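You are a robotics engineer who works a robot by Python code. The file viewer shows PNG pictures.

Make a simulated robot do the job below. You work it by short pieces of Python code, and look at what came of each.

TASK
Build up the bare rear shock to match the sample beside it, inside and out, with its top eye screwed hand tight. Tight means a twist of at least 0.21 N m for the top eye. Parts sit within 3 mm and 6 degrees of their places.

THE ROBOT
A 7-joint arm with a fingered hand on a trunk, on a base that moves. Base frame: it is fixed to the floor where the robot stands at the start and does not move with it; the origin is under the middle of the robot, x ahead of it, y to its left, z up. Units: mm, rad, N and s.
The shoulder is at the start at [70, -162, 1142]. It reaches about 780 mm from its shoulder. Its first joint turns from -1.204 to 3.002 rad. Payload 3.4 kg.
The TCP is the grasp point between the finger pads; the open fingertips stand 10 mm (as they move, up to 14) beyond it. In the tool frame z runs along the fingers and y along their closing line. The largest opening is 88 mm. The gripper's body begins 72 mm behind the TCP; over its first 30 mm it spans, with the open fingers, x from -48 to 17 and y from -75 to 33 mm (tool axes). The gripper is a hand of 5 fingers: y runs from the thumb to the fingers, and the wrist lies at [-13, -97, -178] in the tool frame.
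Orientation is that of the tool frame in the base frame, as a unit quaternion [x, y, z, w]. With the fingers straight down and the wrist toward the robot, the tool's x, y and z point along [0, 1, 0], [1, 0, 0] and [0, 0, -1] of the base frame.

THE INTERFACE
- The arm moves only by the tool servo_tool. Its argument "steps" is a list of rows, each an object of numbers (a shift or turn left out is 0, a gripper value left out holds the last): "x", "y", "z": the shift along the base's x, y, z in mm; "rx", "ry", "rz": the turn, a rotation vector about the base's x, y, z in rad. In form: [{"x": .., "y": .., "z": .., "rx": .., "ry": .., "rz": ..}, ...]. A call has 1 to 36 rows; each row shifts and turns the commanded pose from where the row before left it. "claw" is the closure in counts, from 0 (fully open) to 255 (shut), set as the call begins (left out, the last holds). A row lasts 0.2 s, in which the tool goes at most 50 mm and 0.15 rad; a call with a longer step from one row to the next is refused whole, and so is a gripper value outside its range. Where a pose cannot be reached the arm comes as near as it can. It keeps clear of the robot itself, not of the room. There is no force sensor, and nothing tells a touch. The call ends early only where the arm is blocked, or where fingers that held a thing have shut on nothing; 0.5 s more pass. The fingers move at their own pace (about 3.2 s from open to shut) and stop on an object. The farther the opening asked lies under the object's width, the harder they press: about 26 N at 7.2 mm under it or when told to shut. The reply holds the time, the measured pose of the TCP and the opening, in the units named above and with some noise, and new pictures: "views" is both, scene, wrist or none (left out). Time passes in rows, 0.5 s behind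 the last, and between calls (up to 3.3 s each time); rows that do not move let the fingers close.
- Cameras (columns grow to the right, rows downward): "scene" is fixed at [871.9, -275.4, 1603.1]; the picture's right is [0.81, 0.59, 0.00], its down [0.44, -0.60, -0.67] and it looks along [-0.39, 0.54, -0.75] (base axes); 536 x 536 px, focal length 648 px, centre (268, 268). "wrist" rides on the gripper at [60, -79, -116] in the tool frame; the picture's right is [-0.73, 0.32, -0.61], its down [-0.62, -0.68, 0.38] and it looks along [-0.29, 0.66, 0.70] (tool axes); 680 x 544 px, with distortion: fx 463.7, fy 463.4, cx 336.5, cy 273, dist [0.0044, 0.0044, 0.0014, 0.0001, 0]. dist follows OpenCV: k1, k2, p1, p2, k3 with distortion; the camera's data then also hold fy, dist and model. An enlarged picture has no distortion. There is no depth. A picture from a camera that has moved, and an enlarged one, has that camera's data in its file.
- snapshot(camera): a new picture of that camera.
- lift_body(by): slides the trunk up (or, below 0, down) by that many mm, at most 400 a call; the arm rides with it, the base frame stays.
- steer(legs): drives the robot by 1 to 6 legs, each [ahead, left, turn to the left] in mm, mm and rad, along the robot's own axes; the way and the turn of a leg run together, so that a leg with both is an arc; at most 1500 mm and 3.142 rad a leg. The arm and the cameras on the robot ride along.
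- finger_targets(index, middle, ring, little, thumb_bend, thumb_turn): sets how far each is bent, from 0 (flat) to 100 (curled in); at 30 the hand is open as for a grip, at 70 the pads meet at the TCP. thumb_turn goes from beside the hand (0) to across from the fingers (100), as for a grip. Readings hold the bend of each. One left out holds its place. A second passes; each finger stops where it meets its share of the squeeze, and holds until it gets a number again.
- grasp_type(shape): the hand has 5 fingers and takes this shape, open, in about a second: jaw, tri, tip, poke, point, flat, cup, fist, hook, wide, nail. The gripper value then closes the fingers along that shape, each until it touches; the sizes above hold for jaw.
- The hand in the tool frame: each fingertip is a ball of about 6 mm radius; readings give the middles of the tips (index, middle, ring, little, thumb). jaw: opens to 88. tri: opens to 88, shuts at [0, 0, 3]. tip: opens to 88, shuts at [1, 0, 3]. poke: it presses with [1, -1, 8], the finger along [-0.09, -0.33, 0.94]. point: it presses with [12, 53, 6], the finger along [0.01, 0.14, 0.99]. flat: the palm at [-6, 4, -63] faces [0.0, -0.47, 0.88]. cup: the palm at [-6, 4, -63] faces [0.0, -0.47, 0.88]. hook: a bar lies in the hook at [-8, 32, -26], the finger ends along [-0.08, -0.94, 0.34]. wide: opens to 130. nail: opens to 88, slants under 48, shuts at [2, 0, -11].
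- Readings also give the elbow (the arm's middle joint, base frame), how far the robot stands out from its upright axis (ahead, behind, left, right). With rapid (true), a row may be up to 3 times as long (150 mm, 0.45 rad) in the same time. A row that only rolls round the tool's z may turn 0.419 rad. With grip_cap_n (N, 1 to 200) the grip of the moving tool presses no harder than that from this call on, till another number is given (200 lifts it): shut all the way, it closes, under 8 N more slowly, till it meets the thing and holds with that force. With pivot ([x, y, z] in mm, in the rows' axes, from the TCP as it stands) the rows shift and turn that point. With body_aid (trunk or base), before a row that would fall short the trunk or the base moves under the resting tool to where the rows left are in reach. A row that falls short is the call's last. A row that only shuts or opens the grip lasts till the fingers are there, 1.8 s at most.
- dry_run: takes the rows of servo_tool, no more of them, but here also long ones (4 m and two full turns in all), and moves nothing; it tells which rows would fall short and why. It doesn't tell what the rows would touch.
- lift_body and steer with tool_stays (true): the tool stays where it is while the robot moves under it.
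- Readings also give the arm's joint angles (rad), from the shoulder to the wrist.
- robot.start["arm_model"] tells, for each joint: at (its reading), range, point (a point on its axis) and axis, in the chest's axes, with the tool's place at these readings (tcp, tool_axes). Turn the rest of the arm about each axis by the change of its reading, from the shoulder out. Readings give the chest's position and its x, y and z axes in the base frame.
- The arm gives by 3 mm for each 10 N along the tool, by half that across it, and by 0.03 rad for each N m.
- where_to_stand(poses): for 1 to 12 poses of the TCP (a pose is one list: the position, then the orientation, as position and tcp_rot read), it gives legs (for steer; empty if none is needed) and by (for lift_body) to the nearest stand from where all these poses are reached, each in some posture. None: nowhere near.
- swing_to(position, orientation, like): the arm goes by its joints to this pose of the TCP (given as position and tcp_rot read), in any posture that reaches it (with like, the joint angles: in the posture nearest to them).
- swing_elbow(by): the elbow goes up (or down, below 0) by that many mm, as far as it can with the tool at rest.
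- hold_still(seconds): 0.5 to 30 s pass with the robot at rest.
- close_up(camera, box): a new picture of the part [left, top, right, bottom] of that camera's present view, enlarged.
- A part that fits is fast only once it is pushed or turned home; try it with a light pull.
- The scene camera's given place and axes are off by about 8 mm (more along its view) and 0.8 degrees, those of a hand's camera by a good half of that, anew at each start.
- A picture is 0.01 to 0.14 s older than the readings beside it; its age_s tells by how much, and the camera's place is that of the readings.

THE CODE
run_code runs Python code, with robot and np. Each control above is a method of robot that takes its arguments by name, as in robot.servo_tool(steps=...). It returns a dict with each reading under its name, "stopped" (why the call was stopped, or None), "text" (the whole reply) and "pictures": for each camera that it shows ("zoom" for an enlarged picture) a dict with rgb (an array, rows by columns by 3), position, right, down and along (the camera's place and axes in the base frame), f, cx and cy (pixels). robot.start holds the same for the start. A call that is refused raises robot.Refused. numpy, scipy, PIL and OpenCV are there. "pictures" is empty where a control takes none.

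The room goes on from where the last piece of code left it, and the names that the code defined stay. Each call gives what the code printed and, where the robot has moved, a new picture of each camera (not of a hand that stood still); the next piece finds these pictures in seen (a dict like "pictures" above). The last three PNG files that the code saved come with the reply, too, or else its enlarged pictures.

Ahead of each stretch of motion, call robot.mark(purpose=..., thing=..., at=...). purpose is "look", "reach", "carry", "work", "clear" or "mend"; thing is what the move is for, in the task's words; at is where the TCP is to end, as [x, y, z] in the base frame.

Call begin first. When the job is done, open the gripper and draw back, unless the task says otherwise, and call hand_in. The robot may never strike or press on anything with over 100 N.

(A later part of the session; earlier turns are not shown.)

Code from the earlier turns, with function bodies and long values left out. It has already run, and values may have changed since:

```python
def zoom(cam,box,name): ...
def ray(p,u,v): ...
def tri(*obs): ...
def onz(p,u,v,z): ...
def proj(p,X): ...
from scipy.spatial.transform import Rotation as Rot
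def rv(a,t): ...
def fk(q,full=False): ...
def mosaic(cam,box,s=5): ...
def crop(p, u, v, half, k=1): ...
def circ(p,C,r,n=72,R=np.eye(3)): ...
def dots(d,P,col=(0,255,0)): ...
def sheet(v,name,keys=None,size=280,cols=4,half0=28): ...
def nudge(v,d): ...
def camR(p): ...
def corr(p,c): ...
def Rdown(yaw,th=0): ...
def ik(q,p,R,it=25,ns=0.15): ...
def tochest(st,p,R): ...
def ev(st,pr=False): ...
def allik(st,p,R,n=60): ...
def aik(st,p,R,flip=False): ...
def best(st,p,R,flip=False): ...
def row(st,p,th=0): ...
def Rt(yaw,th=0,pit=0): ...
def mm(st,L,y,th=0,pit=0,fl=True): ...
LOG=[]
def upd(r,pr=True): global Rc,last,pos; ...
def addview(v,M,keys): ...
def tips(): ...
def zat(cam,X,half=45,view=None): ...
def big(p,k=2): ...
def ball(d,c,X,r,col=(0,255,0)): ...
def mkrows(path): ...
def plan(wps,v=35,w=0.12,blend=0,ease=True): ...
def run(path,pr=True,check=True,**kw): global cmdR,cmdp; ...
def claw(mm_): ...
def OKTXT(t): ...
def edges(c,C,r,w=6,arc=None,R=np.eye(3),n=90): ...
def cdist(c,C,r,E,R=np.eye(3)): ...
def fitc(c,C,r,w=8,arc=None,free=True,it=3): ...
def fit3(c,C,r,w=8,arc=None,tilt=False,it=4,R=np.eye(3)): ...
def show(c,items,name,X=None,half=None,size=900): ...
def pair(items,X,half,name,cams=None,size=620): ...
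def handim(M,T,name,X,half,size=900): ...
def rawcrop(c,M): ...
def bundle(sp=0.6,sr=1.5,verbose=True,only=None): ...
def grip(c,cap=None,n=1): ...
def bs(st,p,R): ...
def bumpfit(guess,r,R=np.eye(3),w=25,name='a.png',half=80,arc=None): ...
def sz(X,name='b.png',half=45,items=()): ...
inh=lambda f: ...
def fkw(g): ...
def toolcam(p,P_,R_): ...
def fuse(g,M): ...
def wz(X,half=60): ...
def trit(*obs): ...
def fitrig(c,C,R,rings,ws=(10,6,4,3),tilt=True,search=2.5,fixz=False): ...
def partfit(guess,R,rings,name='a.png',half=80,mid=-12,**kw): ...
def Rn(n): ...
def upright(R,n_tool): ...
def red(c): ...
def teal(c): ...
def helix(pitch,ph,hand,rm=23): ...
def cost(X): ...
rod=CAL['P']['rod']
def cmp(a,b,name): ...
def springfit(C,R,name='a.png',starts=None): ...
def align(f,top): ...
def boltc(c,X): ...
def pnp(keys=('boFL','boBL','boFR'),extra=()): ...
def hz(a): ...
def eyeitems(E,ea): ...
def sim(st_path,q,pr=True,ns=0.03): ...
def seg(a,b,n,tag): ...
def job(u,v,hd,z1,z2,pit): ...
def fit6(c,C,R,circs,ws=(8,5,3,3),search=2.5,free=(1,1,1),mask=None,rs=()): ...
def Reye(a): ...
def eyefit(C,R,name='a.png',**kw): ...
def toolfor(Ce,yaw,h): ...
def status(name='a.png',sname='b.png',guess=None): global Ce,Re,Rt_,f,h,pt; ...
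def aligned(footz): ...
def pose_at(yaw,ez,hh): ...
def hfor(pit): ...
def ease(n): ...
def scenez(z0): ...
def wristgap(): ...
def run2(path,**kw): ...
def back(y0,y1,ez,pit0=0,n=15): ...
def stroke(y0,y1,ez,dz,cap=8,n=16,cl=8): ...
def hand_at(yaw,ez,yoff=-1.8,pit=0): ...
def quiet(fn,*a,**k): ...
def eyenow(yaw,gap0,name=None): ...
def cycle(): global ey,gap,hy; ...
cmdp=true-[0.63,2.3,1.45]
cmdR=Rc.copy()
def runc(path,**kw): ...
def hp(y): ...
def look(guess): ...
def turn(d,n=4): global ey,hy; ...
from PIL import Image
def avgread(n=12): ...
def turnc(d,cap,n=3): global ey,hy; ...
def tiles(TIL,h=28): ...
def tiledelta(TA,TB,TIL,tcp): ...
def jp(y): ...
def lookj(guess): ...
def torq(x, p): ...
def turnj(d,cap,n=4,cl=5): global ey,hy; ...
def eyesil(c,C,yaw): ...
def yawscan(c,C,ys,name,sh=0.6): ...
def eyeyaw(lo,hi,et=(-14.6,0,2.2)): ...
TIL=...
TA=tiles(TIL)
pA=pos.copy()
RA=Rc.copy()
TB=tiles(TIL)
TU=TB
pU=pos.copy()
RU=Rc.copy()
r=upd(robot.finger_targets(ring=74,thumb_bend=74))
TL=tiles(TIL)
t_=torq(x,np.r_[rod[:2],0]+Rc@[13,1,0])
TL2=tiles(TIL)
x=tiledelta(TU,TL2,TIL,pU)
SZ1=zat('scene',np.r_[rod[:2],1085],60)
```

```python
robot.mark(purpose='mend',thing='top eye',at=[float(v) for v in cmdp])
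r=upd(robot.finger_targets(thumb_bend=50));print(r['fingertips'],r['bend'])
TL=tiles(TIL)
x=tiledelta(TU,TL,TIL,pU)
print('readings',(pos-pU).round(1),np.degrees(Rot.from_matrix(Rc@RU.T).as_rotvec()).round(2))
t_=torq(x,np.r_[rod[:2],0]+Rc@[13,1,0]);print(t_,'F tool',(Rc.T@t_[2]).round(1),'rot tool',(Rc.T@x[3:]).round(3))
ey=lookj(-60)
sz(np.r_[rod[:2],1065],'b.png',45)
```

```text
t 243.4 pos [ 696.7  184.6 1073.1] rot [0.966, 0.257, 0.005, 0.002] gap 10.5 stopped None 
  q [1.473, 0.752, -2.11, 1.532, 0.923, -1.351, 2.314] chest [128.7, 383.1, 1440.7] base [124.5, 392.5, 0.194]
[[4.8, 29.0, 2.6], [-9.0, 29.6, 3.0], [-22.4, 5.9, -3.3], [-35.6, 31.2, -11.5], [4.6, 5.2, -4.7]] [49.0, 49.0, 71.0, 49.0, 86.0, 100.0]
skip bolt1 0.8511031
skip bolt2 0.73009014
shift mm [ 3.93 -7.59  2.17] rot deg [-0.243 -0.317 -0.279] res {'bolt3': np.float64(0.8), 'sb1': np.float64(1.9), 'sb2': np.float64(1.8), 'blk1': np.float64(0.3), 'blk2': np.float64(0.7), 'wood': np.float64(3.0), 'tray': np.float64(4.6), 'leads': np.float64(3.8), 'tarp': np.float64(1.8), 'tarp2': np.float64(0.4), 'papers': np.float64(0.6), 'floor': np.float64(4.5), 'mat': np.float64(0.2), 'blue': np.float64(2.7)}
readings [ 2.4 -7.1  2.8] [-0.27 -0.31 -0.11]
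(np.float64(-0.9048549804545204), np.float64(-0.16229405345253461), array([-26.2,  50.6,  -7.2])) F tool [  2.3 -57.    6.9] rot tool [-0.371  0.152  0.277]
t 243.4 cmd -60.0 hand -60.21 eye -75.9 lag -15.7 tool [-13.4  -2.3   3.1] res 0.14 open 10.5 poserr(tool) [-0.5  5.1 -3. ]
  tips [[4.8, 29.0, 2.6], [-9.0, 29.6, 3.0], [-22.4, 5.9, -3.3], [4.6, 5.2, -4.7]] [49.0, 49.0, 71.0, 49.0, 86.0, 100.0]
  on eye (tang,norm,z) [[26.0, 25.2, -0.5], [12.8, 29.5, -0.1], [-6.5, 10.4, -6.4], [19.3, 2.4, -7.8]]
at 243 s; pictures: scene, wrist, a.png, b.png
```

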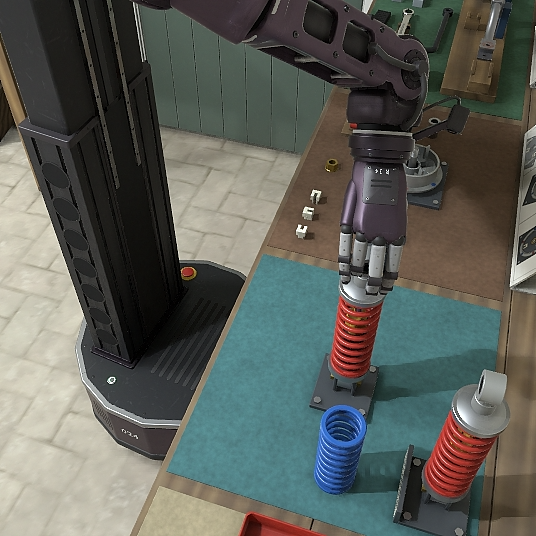

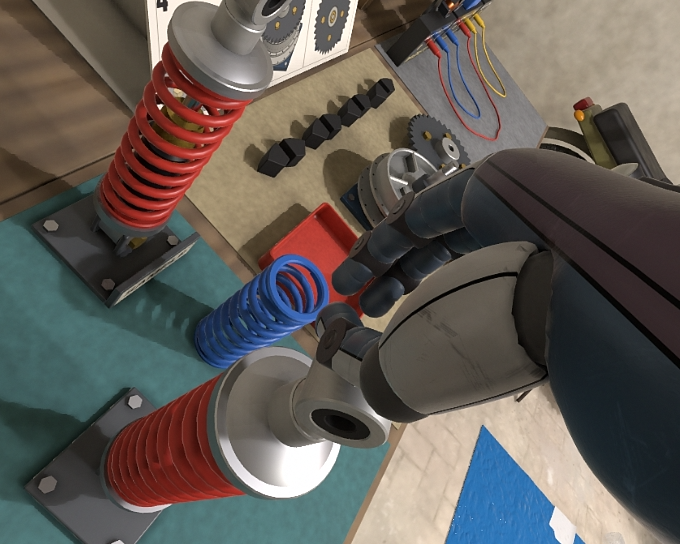

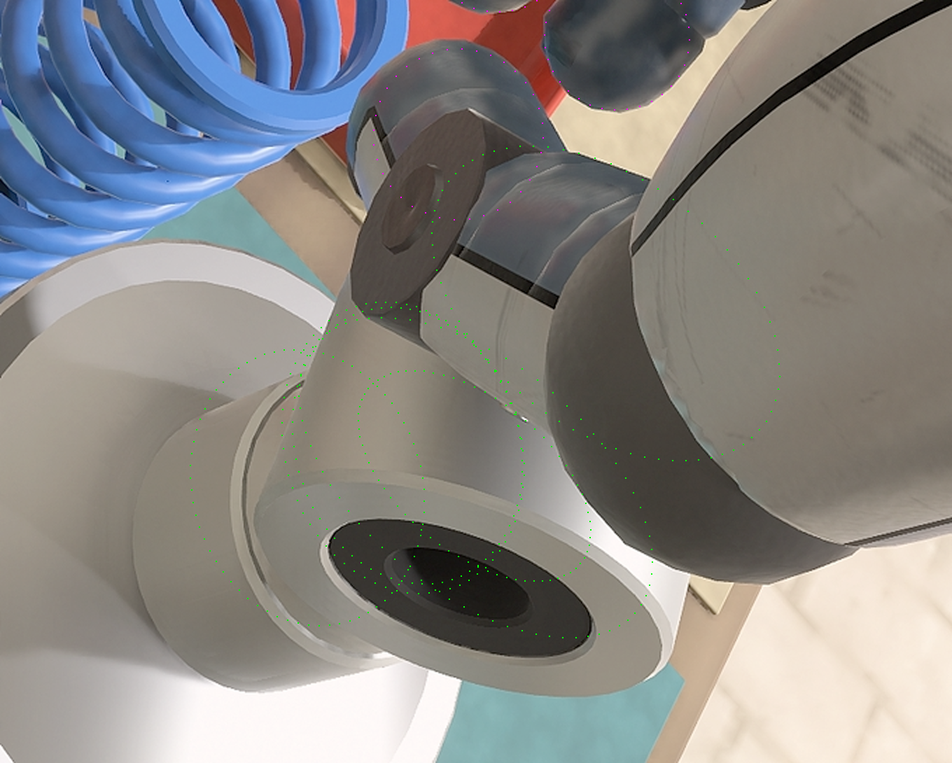

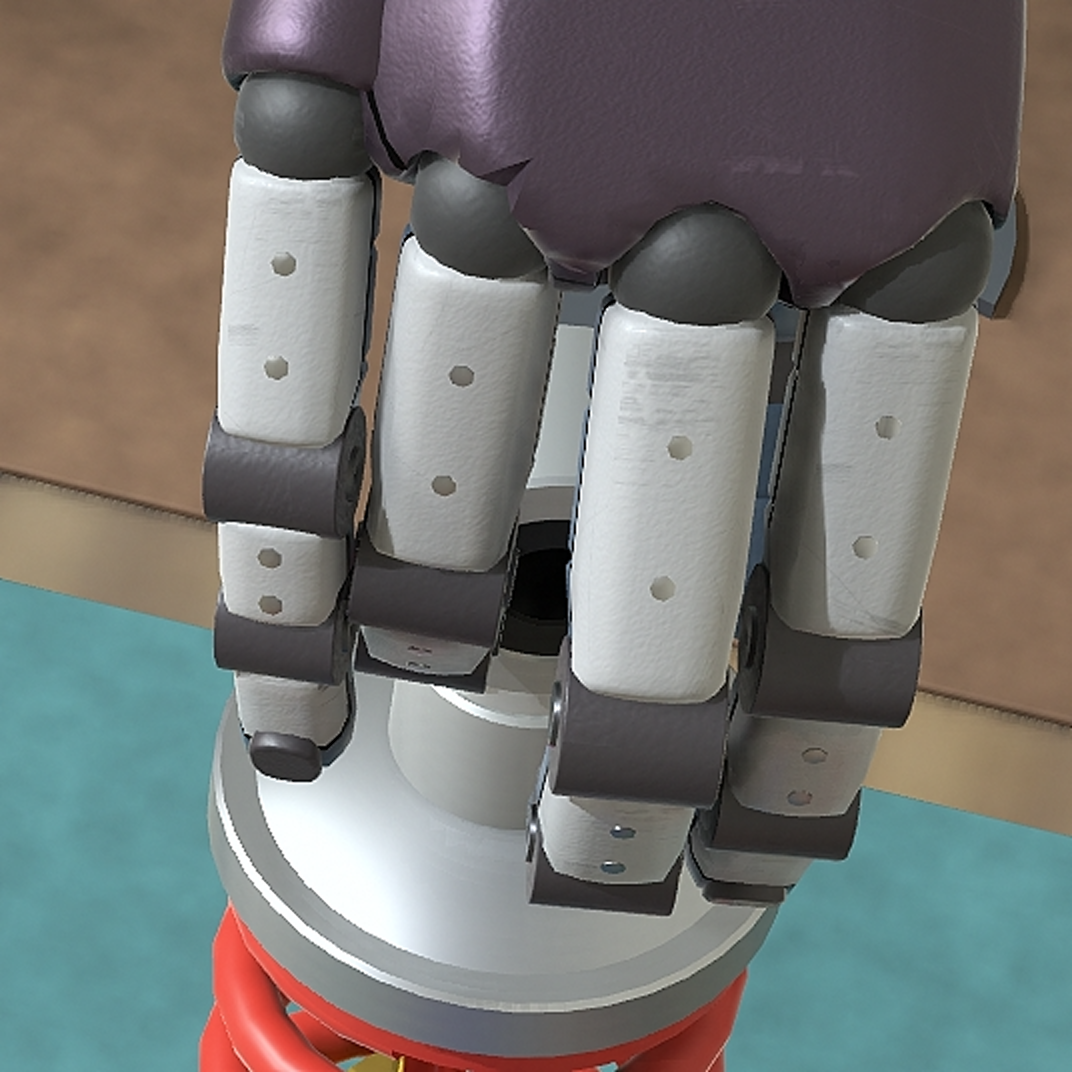

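```python
p0=cmdp.copy();R0_=cmdR.copy()
d=R0_@np.array([9,2,-12.])
robot.mark(purpose='mend',thing='top eye',at=[float(v) for v in p0+d])
path=[(p0+d*s,R0_) for s in (0.25,0.55,0.8,0.95,1.0)]
r=run(path,check=False,claw=claw(44));print(r['fingertips'],r['bend'],r['shape'])
f=eyefit(pos+Rc@[-21.8,-3.3,13.5],Reye(-58),rs=[[0,0,a] for a in(-.3,-.2,-.1,.1,.2,.3)])
sz(np.r_[rod[:2],1065],'b.png',45)
```

```text
t 244.8 pos [ 702.6  194.  1083.7] rot [0.966, 0.26, 0.004, -0.001] gap 43.4 stopped None 
  q [1.511, 0.737, -2.128, 1.522, 0.963, -1.344, 2.295] chest [126.1, 387.4, 1438.7] base [124.4, 392.7, 0.194]
  err [-0.8  1.9  1.7] [ 0.23 -0.41  0.13]
[[4.0, 27.2, 2.5], [-8.7, 28.6, 3.5], [-24.1, 29.2, 0.8], [-36.0, 29.8, -11.4], [0.6, -27.7, 2.4]] [50.0, 50.0, 50.0, 50.0, 50.0, 100.0] jaw
eye [ 682.13  183.14 1066.5 ] up [-0.0011 -0.0253  0.9997] yaw -58.5 res 0.066 [42, 52, 45, 31, 30, 34] | tool [-23.3   -0.88  17.01] up [-0.0054  0.0214 -0.9998] dyaw 1.3
at 245 s; pictures: scene, wrist, a.png, b.png
```

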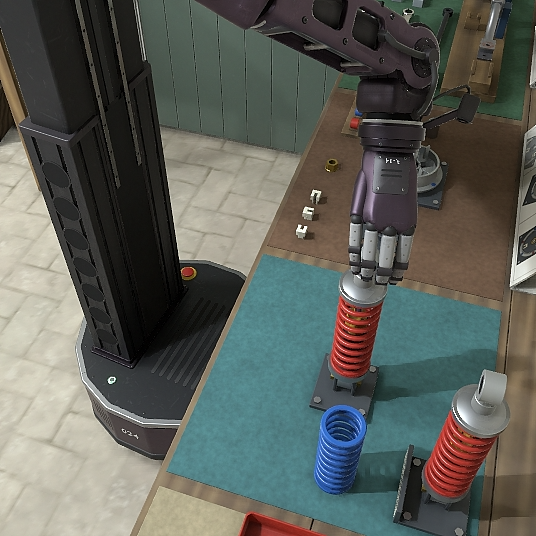

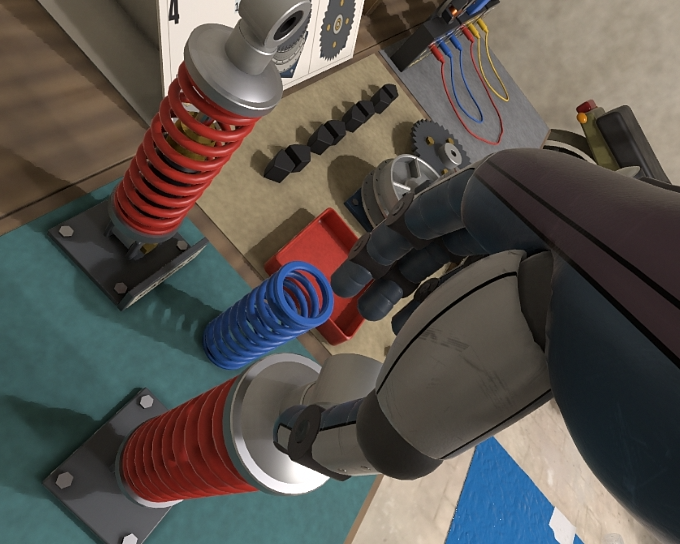

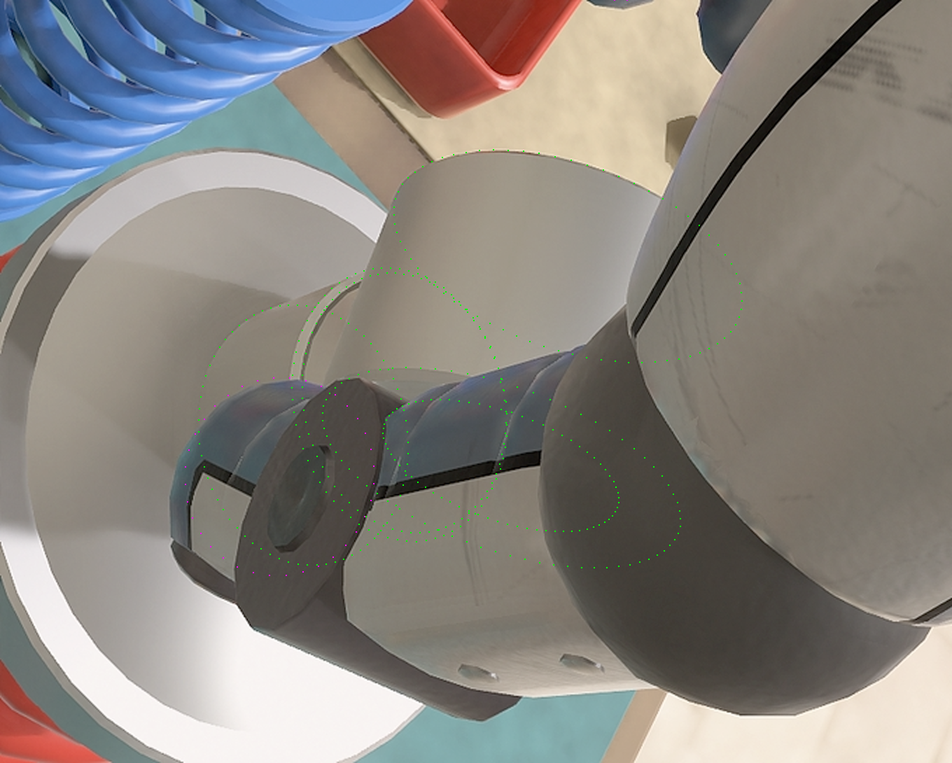

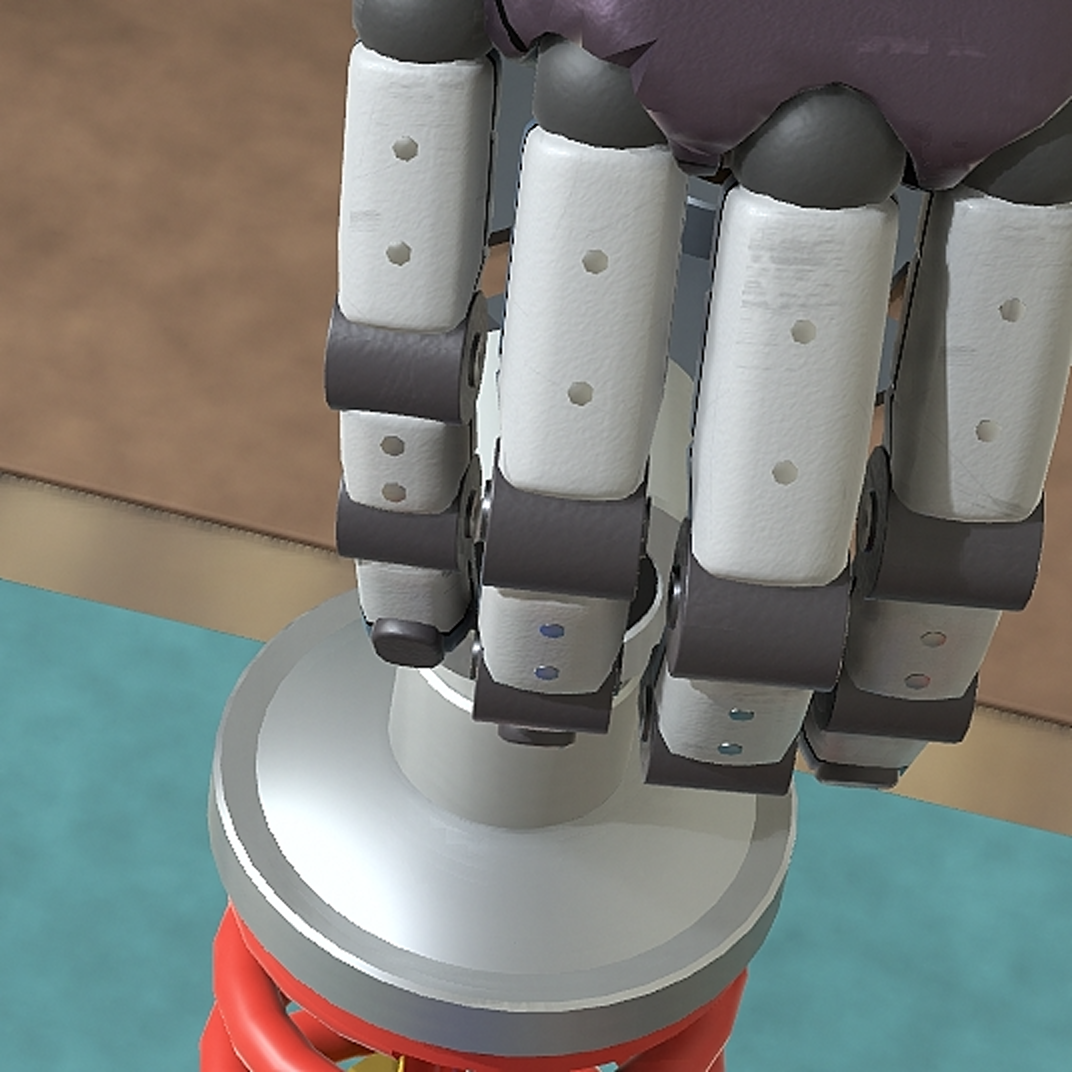

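```python
JO=np.array([11.3,0.2,1.0]);ey=-58.4
robot.mark(purpose='mend',thing='top eye',at=[float(v) for v in jp(-40)[0]])
runc(plan([jp(-40)],v=6,w=0.09),claw=claw(38),grip_cap_n=24);hy=-40.
ey=lookj(ey)
TIL={'bolt1':(65,443,812),'bolt2':(101,514,812),'bolt3':(155,392,812),'sb1':(150,222,812),'sb2':(178,280,812),'seye':(388,57,1069),'wood':(60,215,802),'wood2':(100,60,802),'foot':(230,75,805),
     'floor':(530,512,0),'floor2':(630,505,30),'mat':(260,510,802),'edge':(405,510,802)}
TU=tiles(TIL);pU=pos.copy();RU=Rc.copy()
sz(np.r_[rod[:2],1065],'b.png',45)
for L_ in LOG[-10:]:print(L_['clock'],L_['position'],L_['chest position'],L_['chest axes'][0],L_['chest axes'][2],L_['joint angles'],L_['robot x, y, heading'])
```

```text
t 246.4 pos [ 691.2  193.5 1070.7] rot [0.906, 0.422, 0.0, -0.002] gap 37.6 stopped None 
  q [1.518, 0.833, -2.192, 1.669, 0.761, -1.175, 2.14] chest [126.7, 387.2, 1439.6] base [124.4, 392.6, 0.194]
  err [0.5 2.1 0.5] [ 0.21  0.1  -0.05]
t 246.4 cmd -40.0 hand -40.05 eye -57.9 lag -17.9 tool [-11.   -1.2   2.2] res 0.028 open 37.6 poserr(tool) [ 1.9 -1.  -0.5]
  tips [[4.9, 25.8, 3.3], [-8.9, 24.8, 3.2], [-23.2, 25.7, -0.5], [-1.3, -25.5, 1.4]] [53.0, 52.0, 52.0, 53.0, 53.0, 100.0]
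  on eye (tang,norm,z) [[23.4, 20.8, 1.1], [10.0, 24.1, 1.0], [-3.3, 29.3, -2.7], [1.8, -26.1, -0.8]]
234.2 [683.2, 185.7, 1071.5] [126.0, 387.1, 1440.2] [0.981, 0.194, -0.001] [0.0014, -0.0015, 1.0] [1.531, 0.654, -2.222, 1.433, 1.199, -1.408, 2.564] [124.4, 392.6, 0.194]
235.1 [683.1, 185.7, 1071.4] [125.9, 387.0, 1440.2] [0.981, 0.194, -0.001] [0.0013, -0.0015, 1.0] [1.531, 0.654, -2.222, 1.433, 1.199, -1.408, 2.564] [124.4, 392.6, 0.194]
236.9 [692.6, 194.8, 1070.3] [125.1, 386.3, 1441.0] [0.981, 0.194, -0.0008] [0.0012, -0.0018, 1.0] [1.515, 0.826, -2.197, 1.658, 0.756, -1.164, 2.15] [124.4, 392.6, 0.194]
238.5 [692.5, 195.6, 1069.5] [125.2, 386.5, 1440.9] [0.981, 0.194, -0.0009] [0.0013, -0.0016, 1.0] [1.515, 0.826, -2.197, 1.66, 0.756, -1.164, 2.152] [124.4, 392.6, 0.194]
239.8 [695.2, 193.1, 1070.6] [128.5, 389.1, 1441.0] [0.981, 0.1941, -0.0017] [0.0019, -0.0009, 1.0] [1.468, 0.749, -2.108, 1.536, 0.923, -1.34, 2.316] [124.4, 392.7, 0.194]
241.2 [694.3, 191.7, 1070.3] [126.4, 388.3, 1441.3] [0.981, 0.1938, -0.001] [0.0013, -0.0014, 1.0] [1.466, 0.747, -2.11, 1.534, 0.927, -1.346, 2.318] [124.4, 392.6, 0.194]
242.4 [696.4, 190.5, 1071.8] [127.7, 385.9, 1440.8] [0.9811, 0.1937, -0.0014] [0.0019, -0.0024, 1.0] [1.468, 0.749, -2.11, 1.534, 0.923, -1.344, 2.316] [124.5, 392.6, 0.194]
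243.4 [696.7, 184.6, 1073.1] [128.7, 383.1, 1440.7] [0.9811, 0.1934, -0.0017] [0.0027, -0.0047, 1.0] [1.473, 0.752, -2.11, 1.532, 0.923, -1.351, 2.314] [124.5, 392.5, 0.194]
244.8 [702.6, 194.0, 1083.7] [126.1, 387.4, 1438.7] [0.981, 0.194, -0.0009] [0.0013, -0.0016, 1.0] [1.511, 0.737, -2.128, 1.522, 0.963, -1.344, 2.295] [124.4, 392.7, 0.194]
246.4 [691.2, 193.5, 1070.7] [126.7, 387.2, 1439.6] [0.981, 0.194, -0.0008] [0.0012, -0.0017, 1.0] [1.518, 0.833, -2.192, 1.669, 0.761, -1.175, 2.14] [124.4, 392.6, 0.194]
at 246 s; pictures: scene, wrist, a.png, b.png
```

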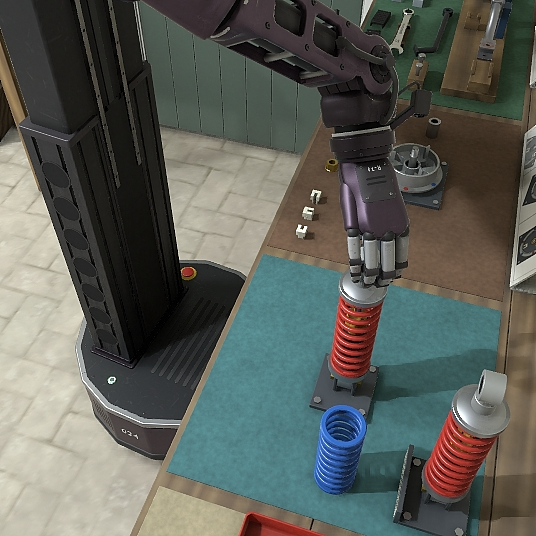

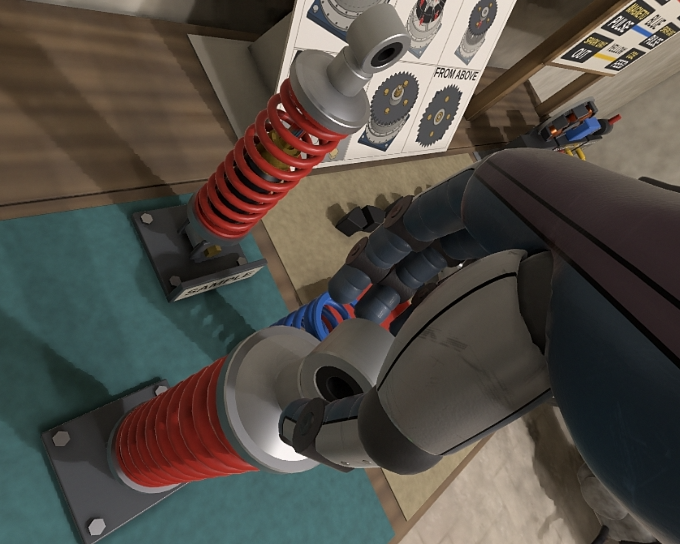

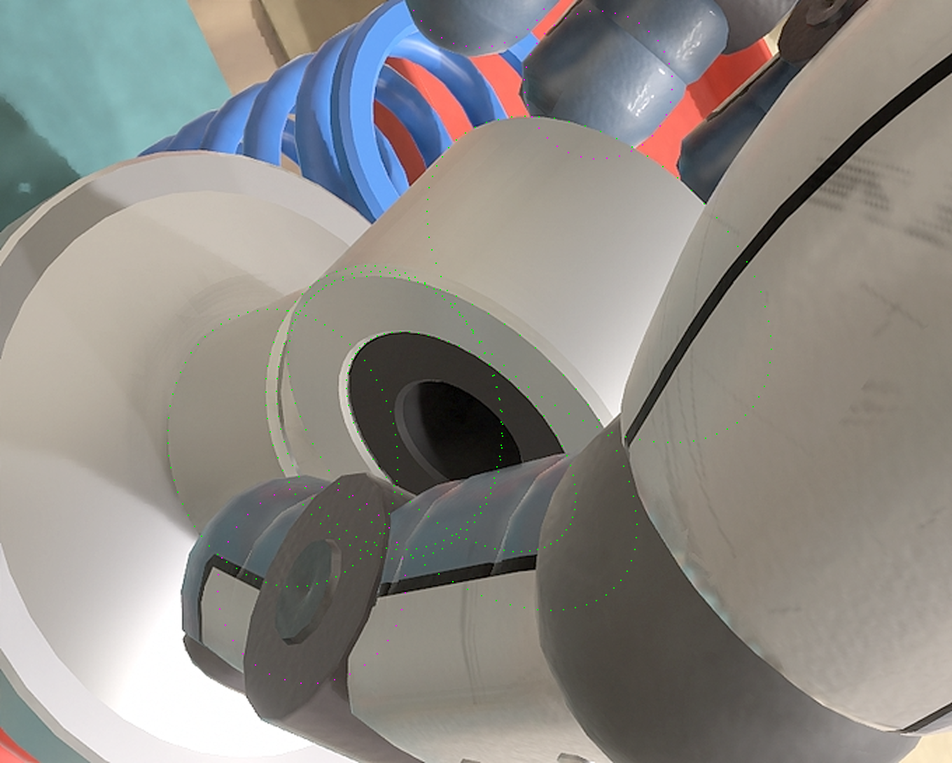

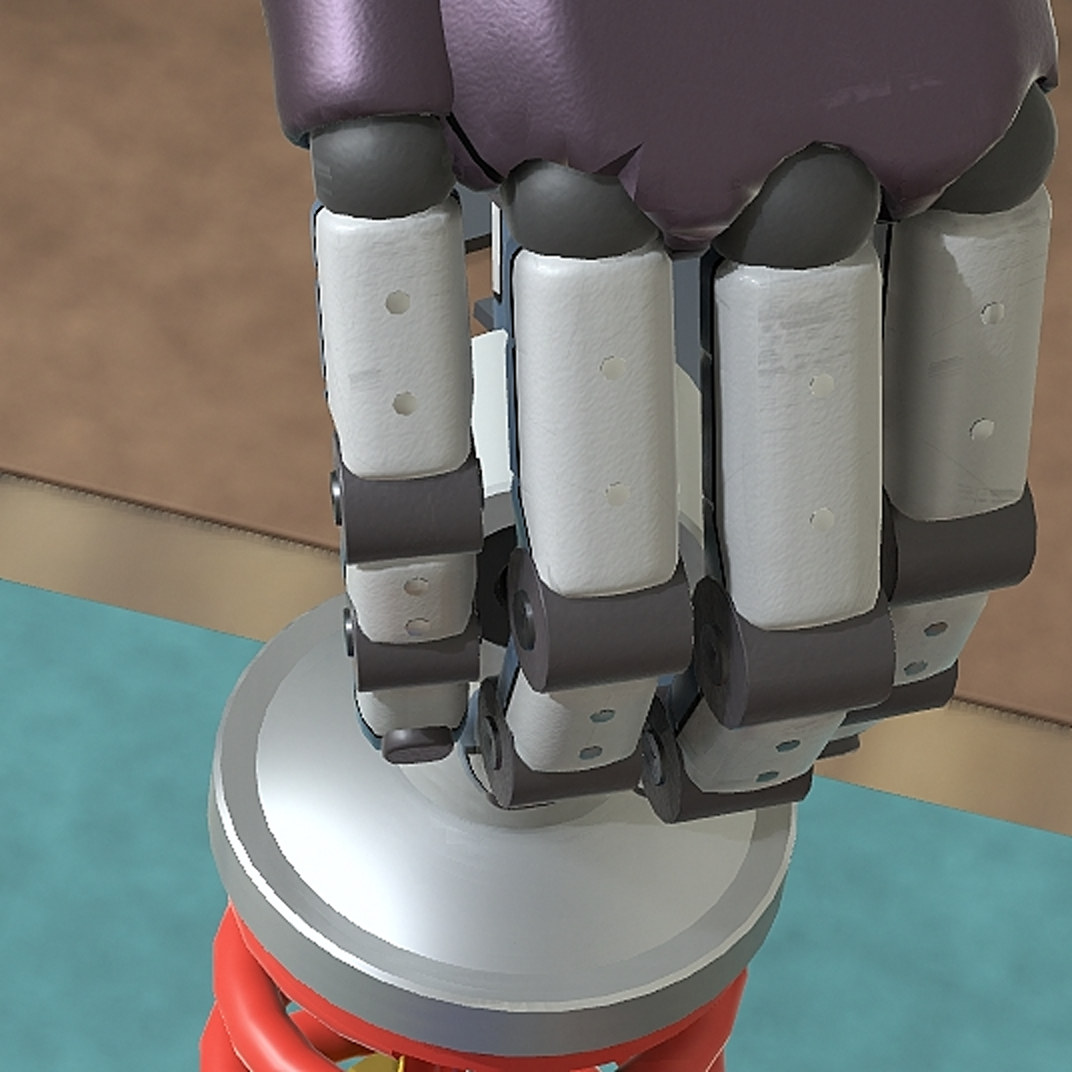

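```python
robot.mark(purpose='work',thing='top eye',at=[float(v) for v in cmdp])
r=upd(robot.finger_targets(middle=71,ring=71,thumb_bend=70));print(r['fingertips'],r['bend'],r['chest axes'])
TL=tiles(TIL)
x=tiledelta(TU,TL,TIL,pU)
print('shift tool',(Rc.T@x[:3]).round(2),'rot tool',(Rc.T@x[3:]).round(3))
ey=lookj(-60)
sz(np.r_[rod[:2],1065],'b.png',45)
```

```text
t 247.7 pos [ 690.4  192.9 1072.2] rot [0.905, 0.425, 0.0, -0.003] gap 21.0 stopped None 
  q [1.52, 0.836, -2.192, 1.669, 0.761, -1.169, 2.135] chest [125.6, 389.1, 1439.5] base [124.4, 392.6, 0.194]
[[4.9, 25.8, 3.3], [-8.8, 14.5, 6.2], [-24.3, 9.2, 0.9], [-35.5, 26.5, -10.6], [0.9, -11.1, 3.0]] [53.0, 62.0, 67.0, 53.0, 71.0, 100.0] [[0.981, 0.1939, -0.0003], [-0.1939, 0.981, 0.0017], [0.0006, -0.0017, 1.0]]
shift mm [-0.65 -0.64  0.53] rot deg [0.087 0.026 0.237] res {'bolt1': np.float64(0.3), 'bolt2': np.float64(0.2), 'bolt3': np.float64(1.3), 'sb1': np.float64(0.4), 'sb2': np.float64(0.5), 'seye': np.float64(0.7), 'wood': np.float64(0.3), 'wood2': np.float64(0.5), 'foot': np.float64(0.4), 'floor': np.float64(1.6), 'floor2': np.float64(6.0), 'mat': np.float64(0.4), 'edge': np.float64(0.7)}
shift tool [-0.9  -0.09 -0.53] rot tool [ 0.076  0.049 -0.237]
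t 247.7 cmd -40.0 hand -39.69 eye -58.3 lag -18.6 tool [-10.3  -0.9   3. ] res 0.03 open 21.0 poserr(tool) [ 1.  -1.2 -2. ]
  tips [[4.9, 25.8, 3.3], [-8.8, 14.5, 6.2], [-24.3, 9.2, 0.9], [0.9, -11.1, 3.0]] [53.0, 62.0, 67.0, 53.0, 71.0, 100.0]
  on eye (tang,norm,z) [[22.9, 20.4, 0.3], [6.3, 14.1, 3.2], [-10.0, 14.0, -2.1], [7.4, -13.3, 0.0]]
at 248 s; pictures: scene, wrist, a.png, b.png
```

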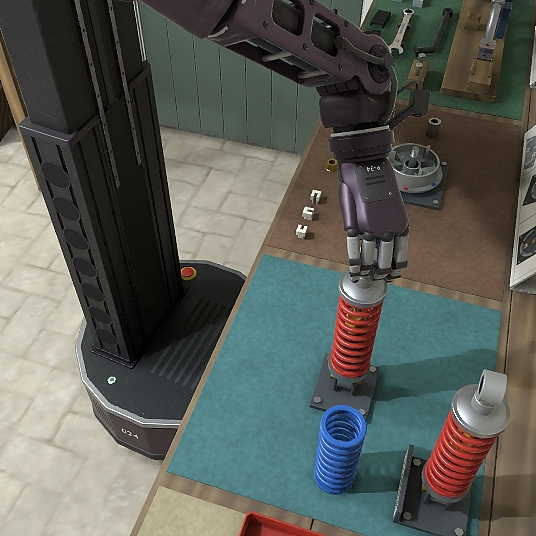

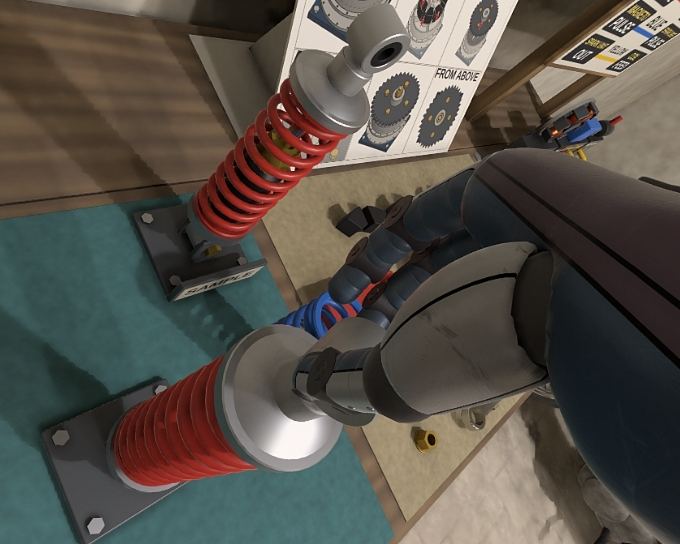

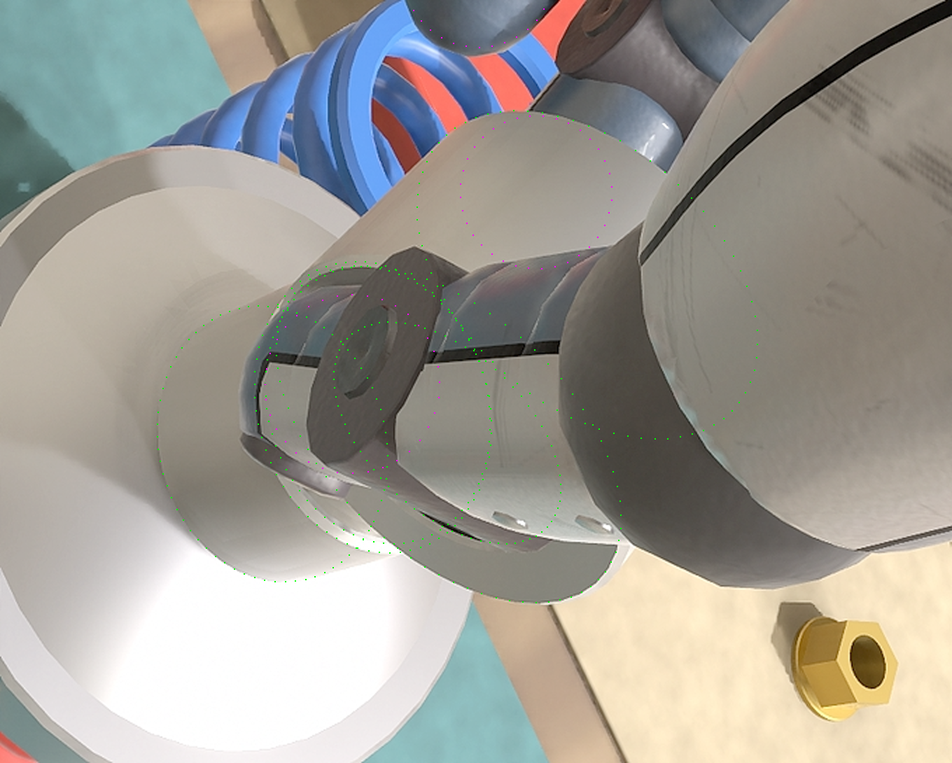

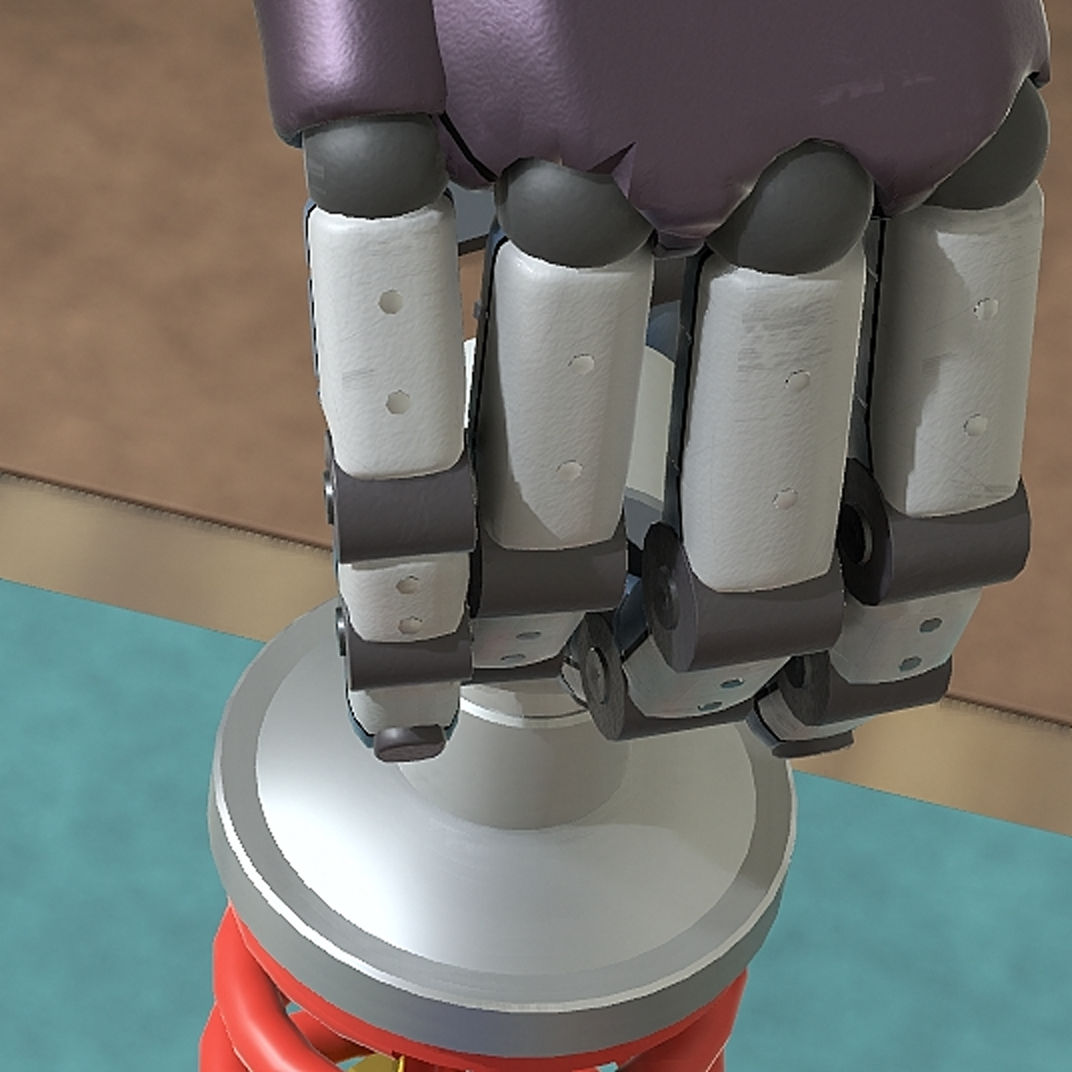

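```python
def turnf(d,n=2):
    global hy,ey
    quiet(runc,[jp(hy-d*(i+1)/n) for i in range(n)]);hy-=d;ey=lookj(ey-d*0.5)
    print('  roterr',np.degrees(Rot.from_matrix(Rc@cmdR.T).as_rotvec()).round(2),'poserr',(pos-cmdp).round(1),last['chest axes'][0],last['chest axes'][2],last['shape'])
robot.mark(purpose='work',thing='top eye',at=[float(v) for v in jp(hy-14)[0]])
turnf(14)
sz(np.r_[rod[:2],1065],'b.png',45)
```

```text
t 248.6 cmd -54.0 hand -53.75 eye -62.0 lag -8.3 tool [-11.4  -0.5   3.6] res 0.058 open 23.4 poserr(tool) [ 1.7 -0.9 -1.4]
  tips [[4.9, 25.8, 3.3], [-10.3, 12.1, 5.3], [-23.8, 10.9, 1.0], [-3.2, -12.5, 4.4]] [53.0, 64.0, 64.0, 53.0, 68.0, 100.0]
  on eye (tang,norm,z) [[19.9, 23.7, -0.3], [2.9, 12.3, 1.7], [-10.6, 13.1, -2.6], [6.4, -13.1, 0.8]]
  roterr [ 0.25 -0.04  0.25] poserr [0.8 1.7 1.4] [0.981, 0.194, -0.0008] [0.0011, -0.001, 1.0] fingers
at 249 s; pictures: scene, wrist, a.png, b.png
```

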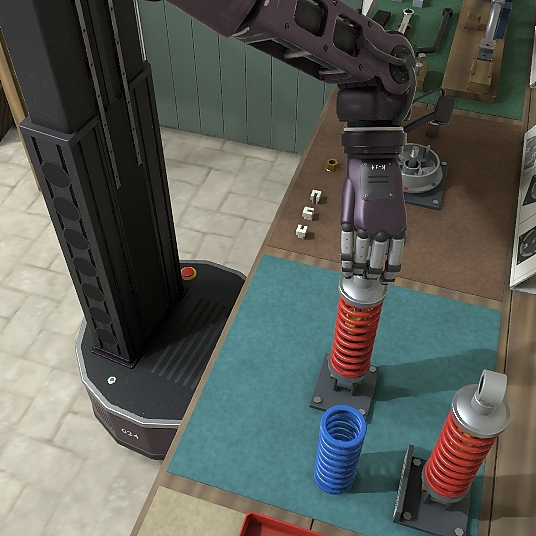

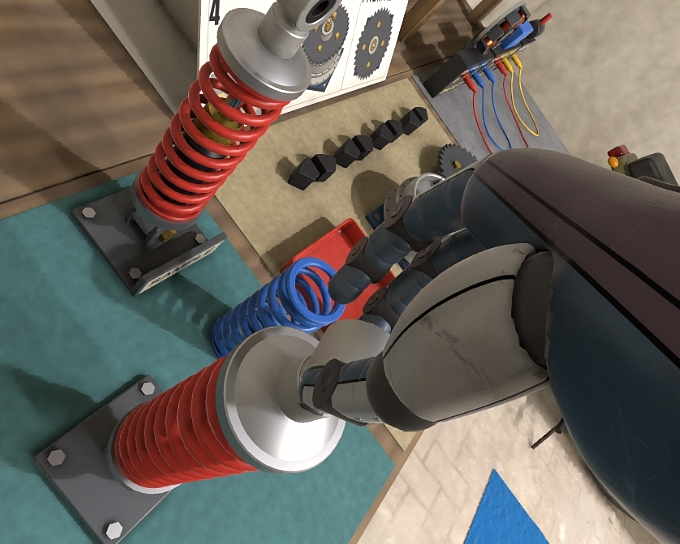

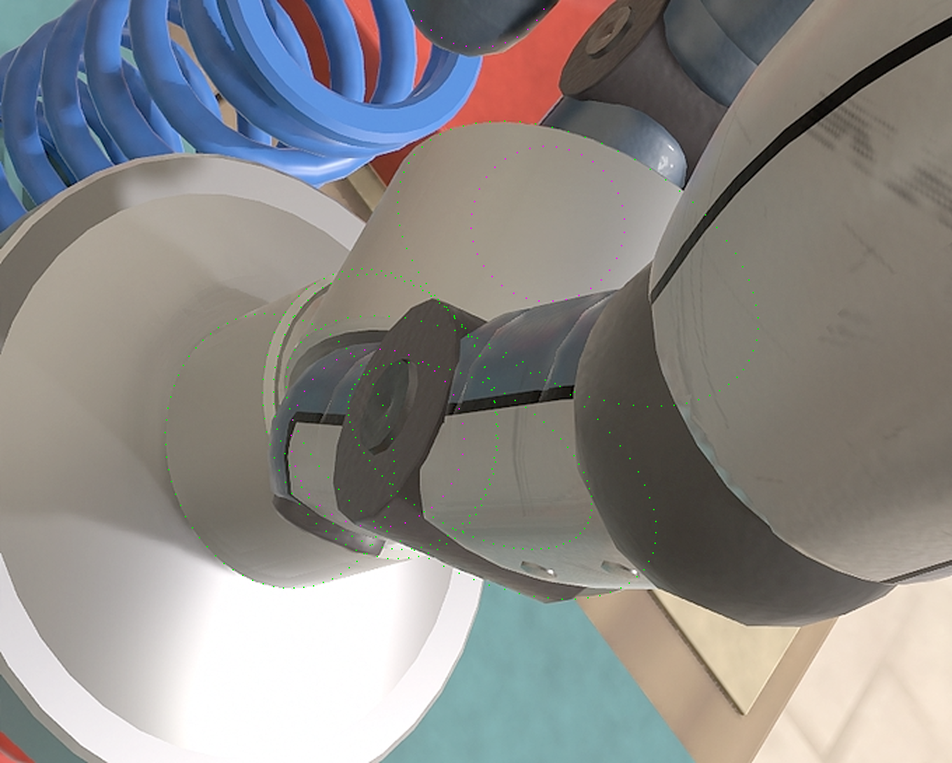

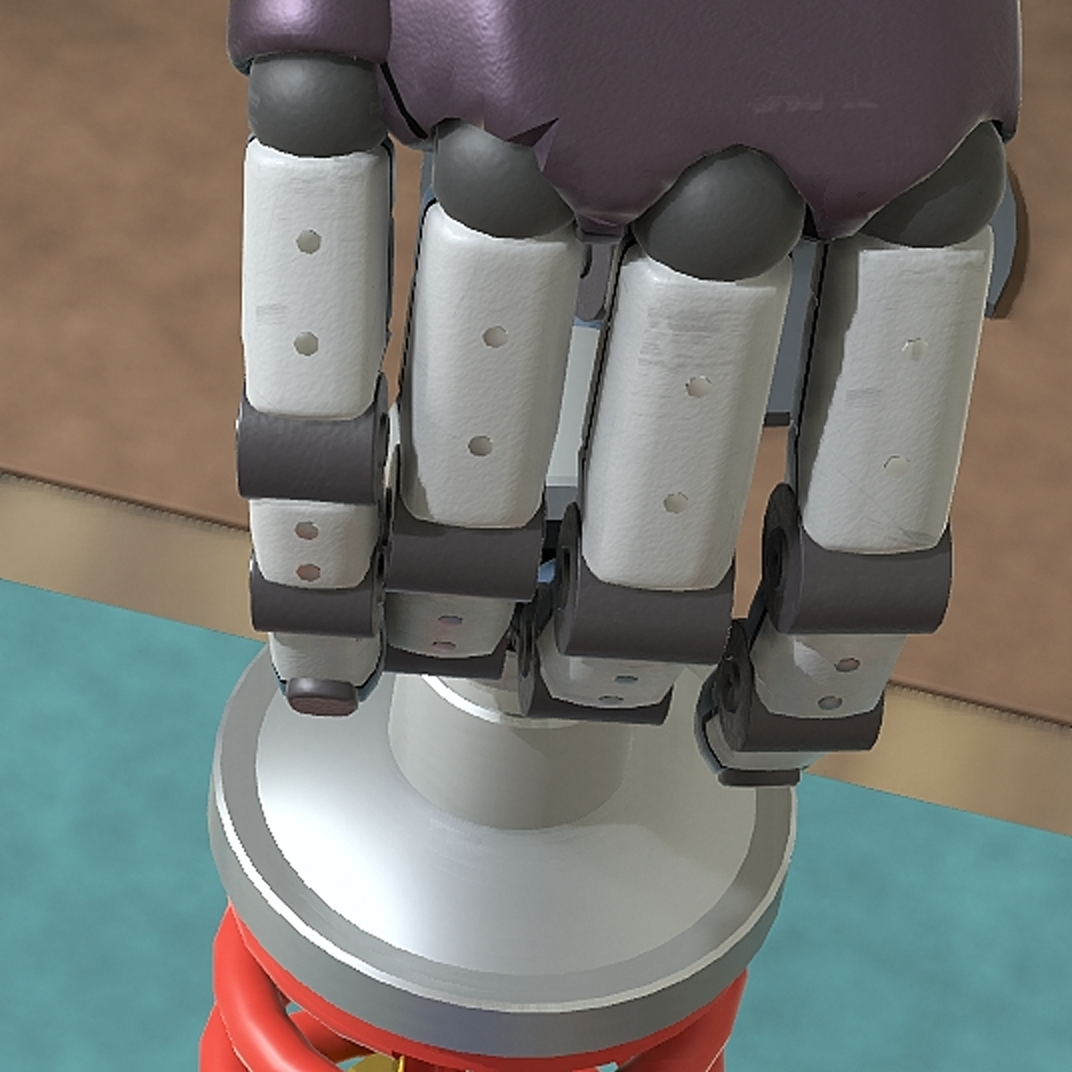

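```python
robot.mark(purpose='work',thing='top eye',at=[float(v) for v in jp(hy-16)[0]])
turnf(16)
sz(np.r_[rod[:2],1065],'b.png',45)
```

```text
t 249.4 cmd -70.0 hand -69.61 eye -71.0 lag -1.4 tool [-12.   -2.5   3. ] res 0.071 open 26.7 poserr(tool) [ 2.5 -0.2 -1.4]
  tips [[4.9, 25.8, 3.3], [-9.6, 10.3, 4.4], [-23.0, 13.0, 1.7], [-6.1, -15.1, 4.3]] [53.0, 66.0, 63.0, 53.0, 68.0, 100.0]
  on eye (tang,norm,z) [[17.5, 27.9, 0.3], [2.7, 12.7, 1.4], [-10.7, 15.8, -1.3], [5.6, -12.7, 1.3]]
  roterr [-0.03 -0.47  0.39] poserr [2.2 1.1 1.4] [0.981, 0.1939, -0.0015] [0.0019, -0.0016, 1.0] fingers
at 249 s; pictures: scene, wrist, a.png, b.png
```

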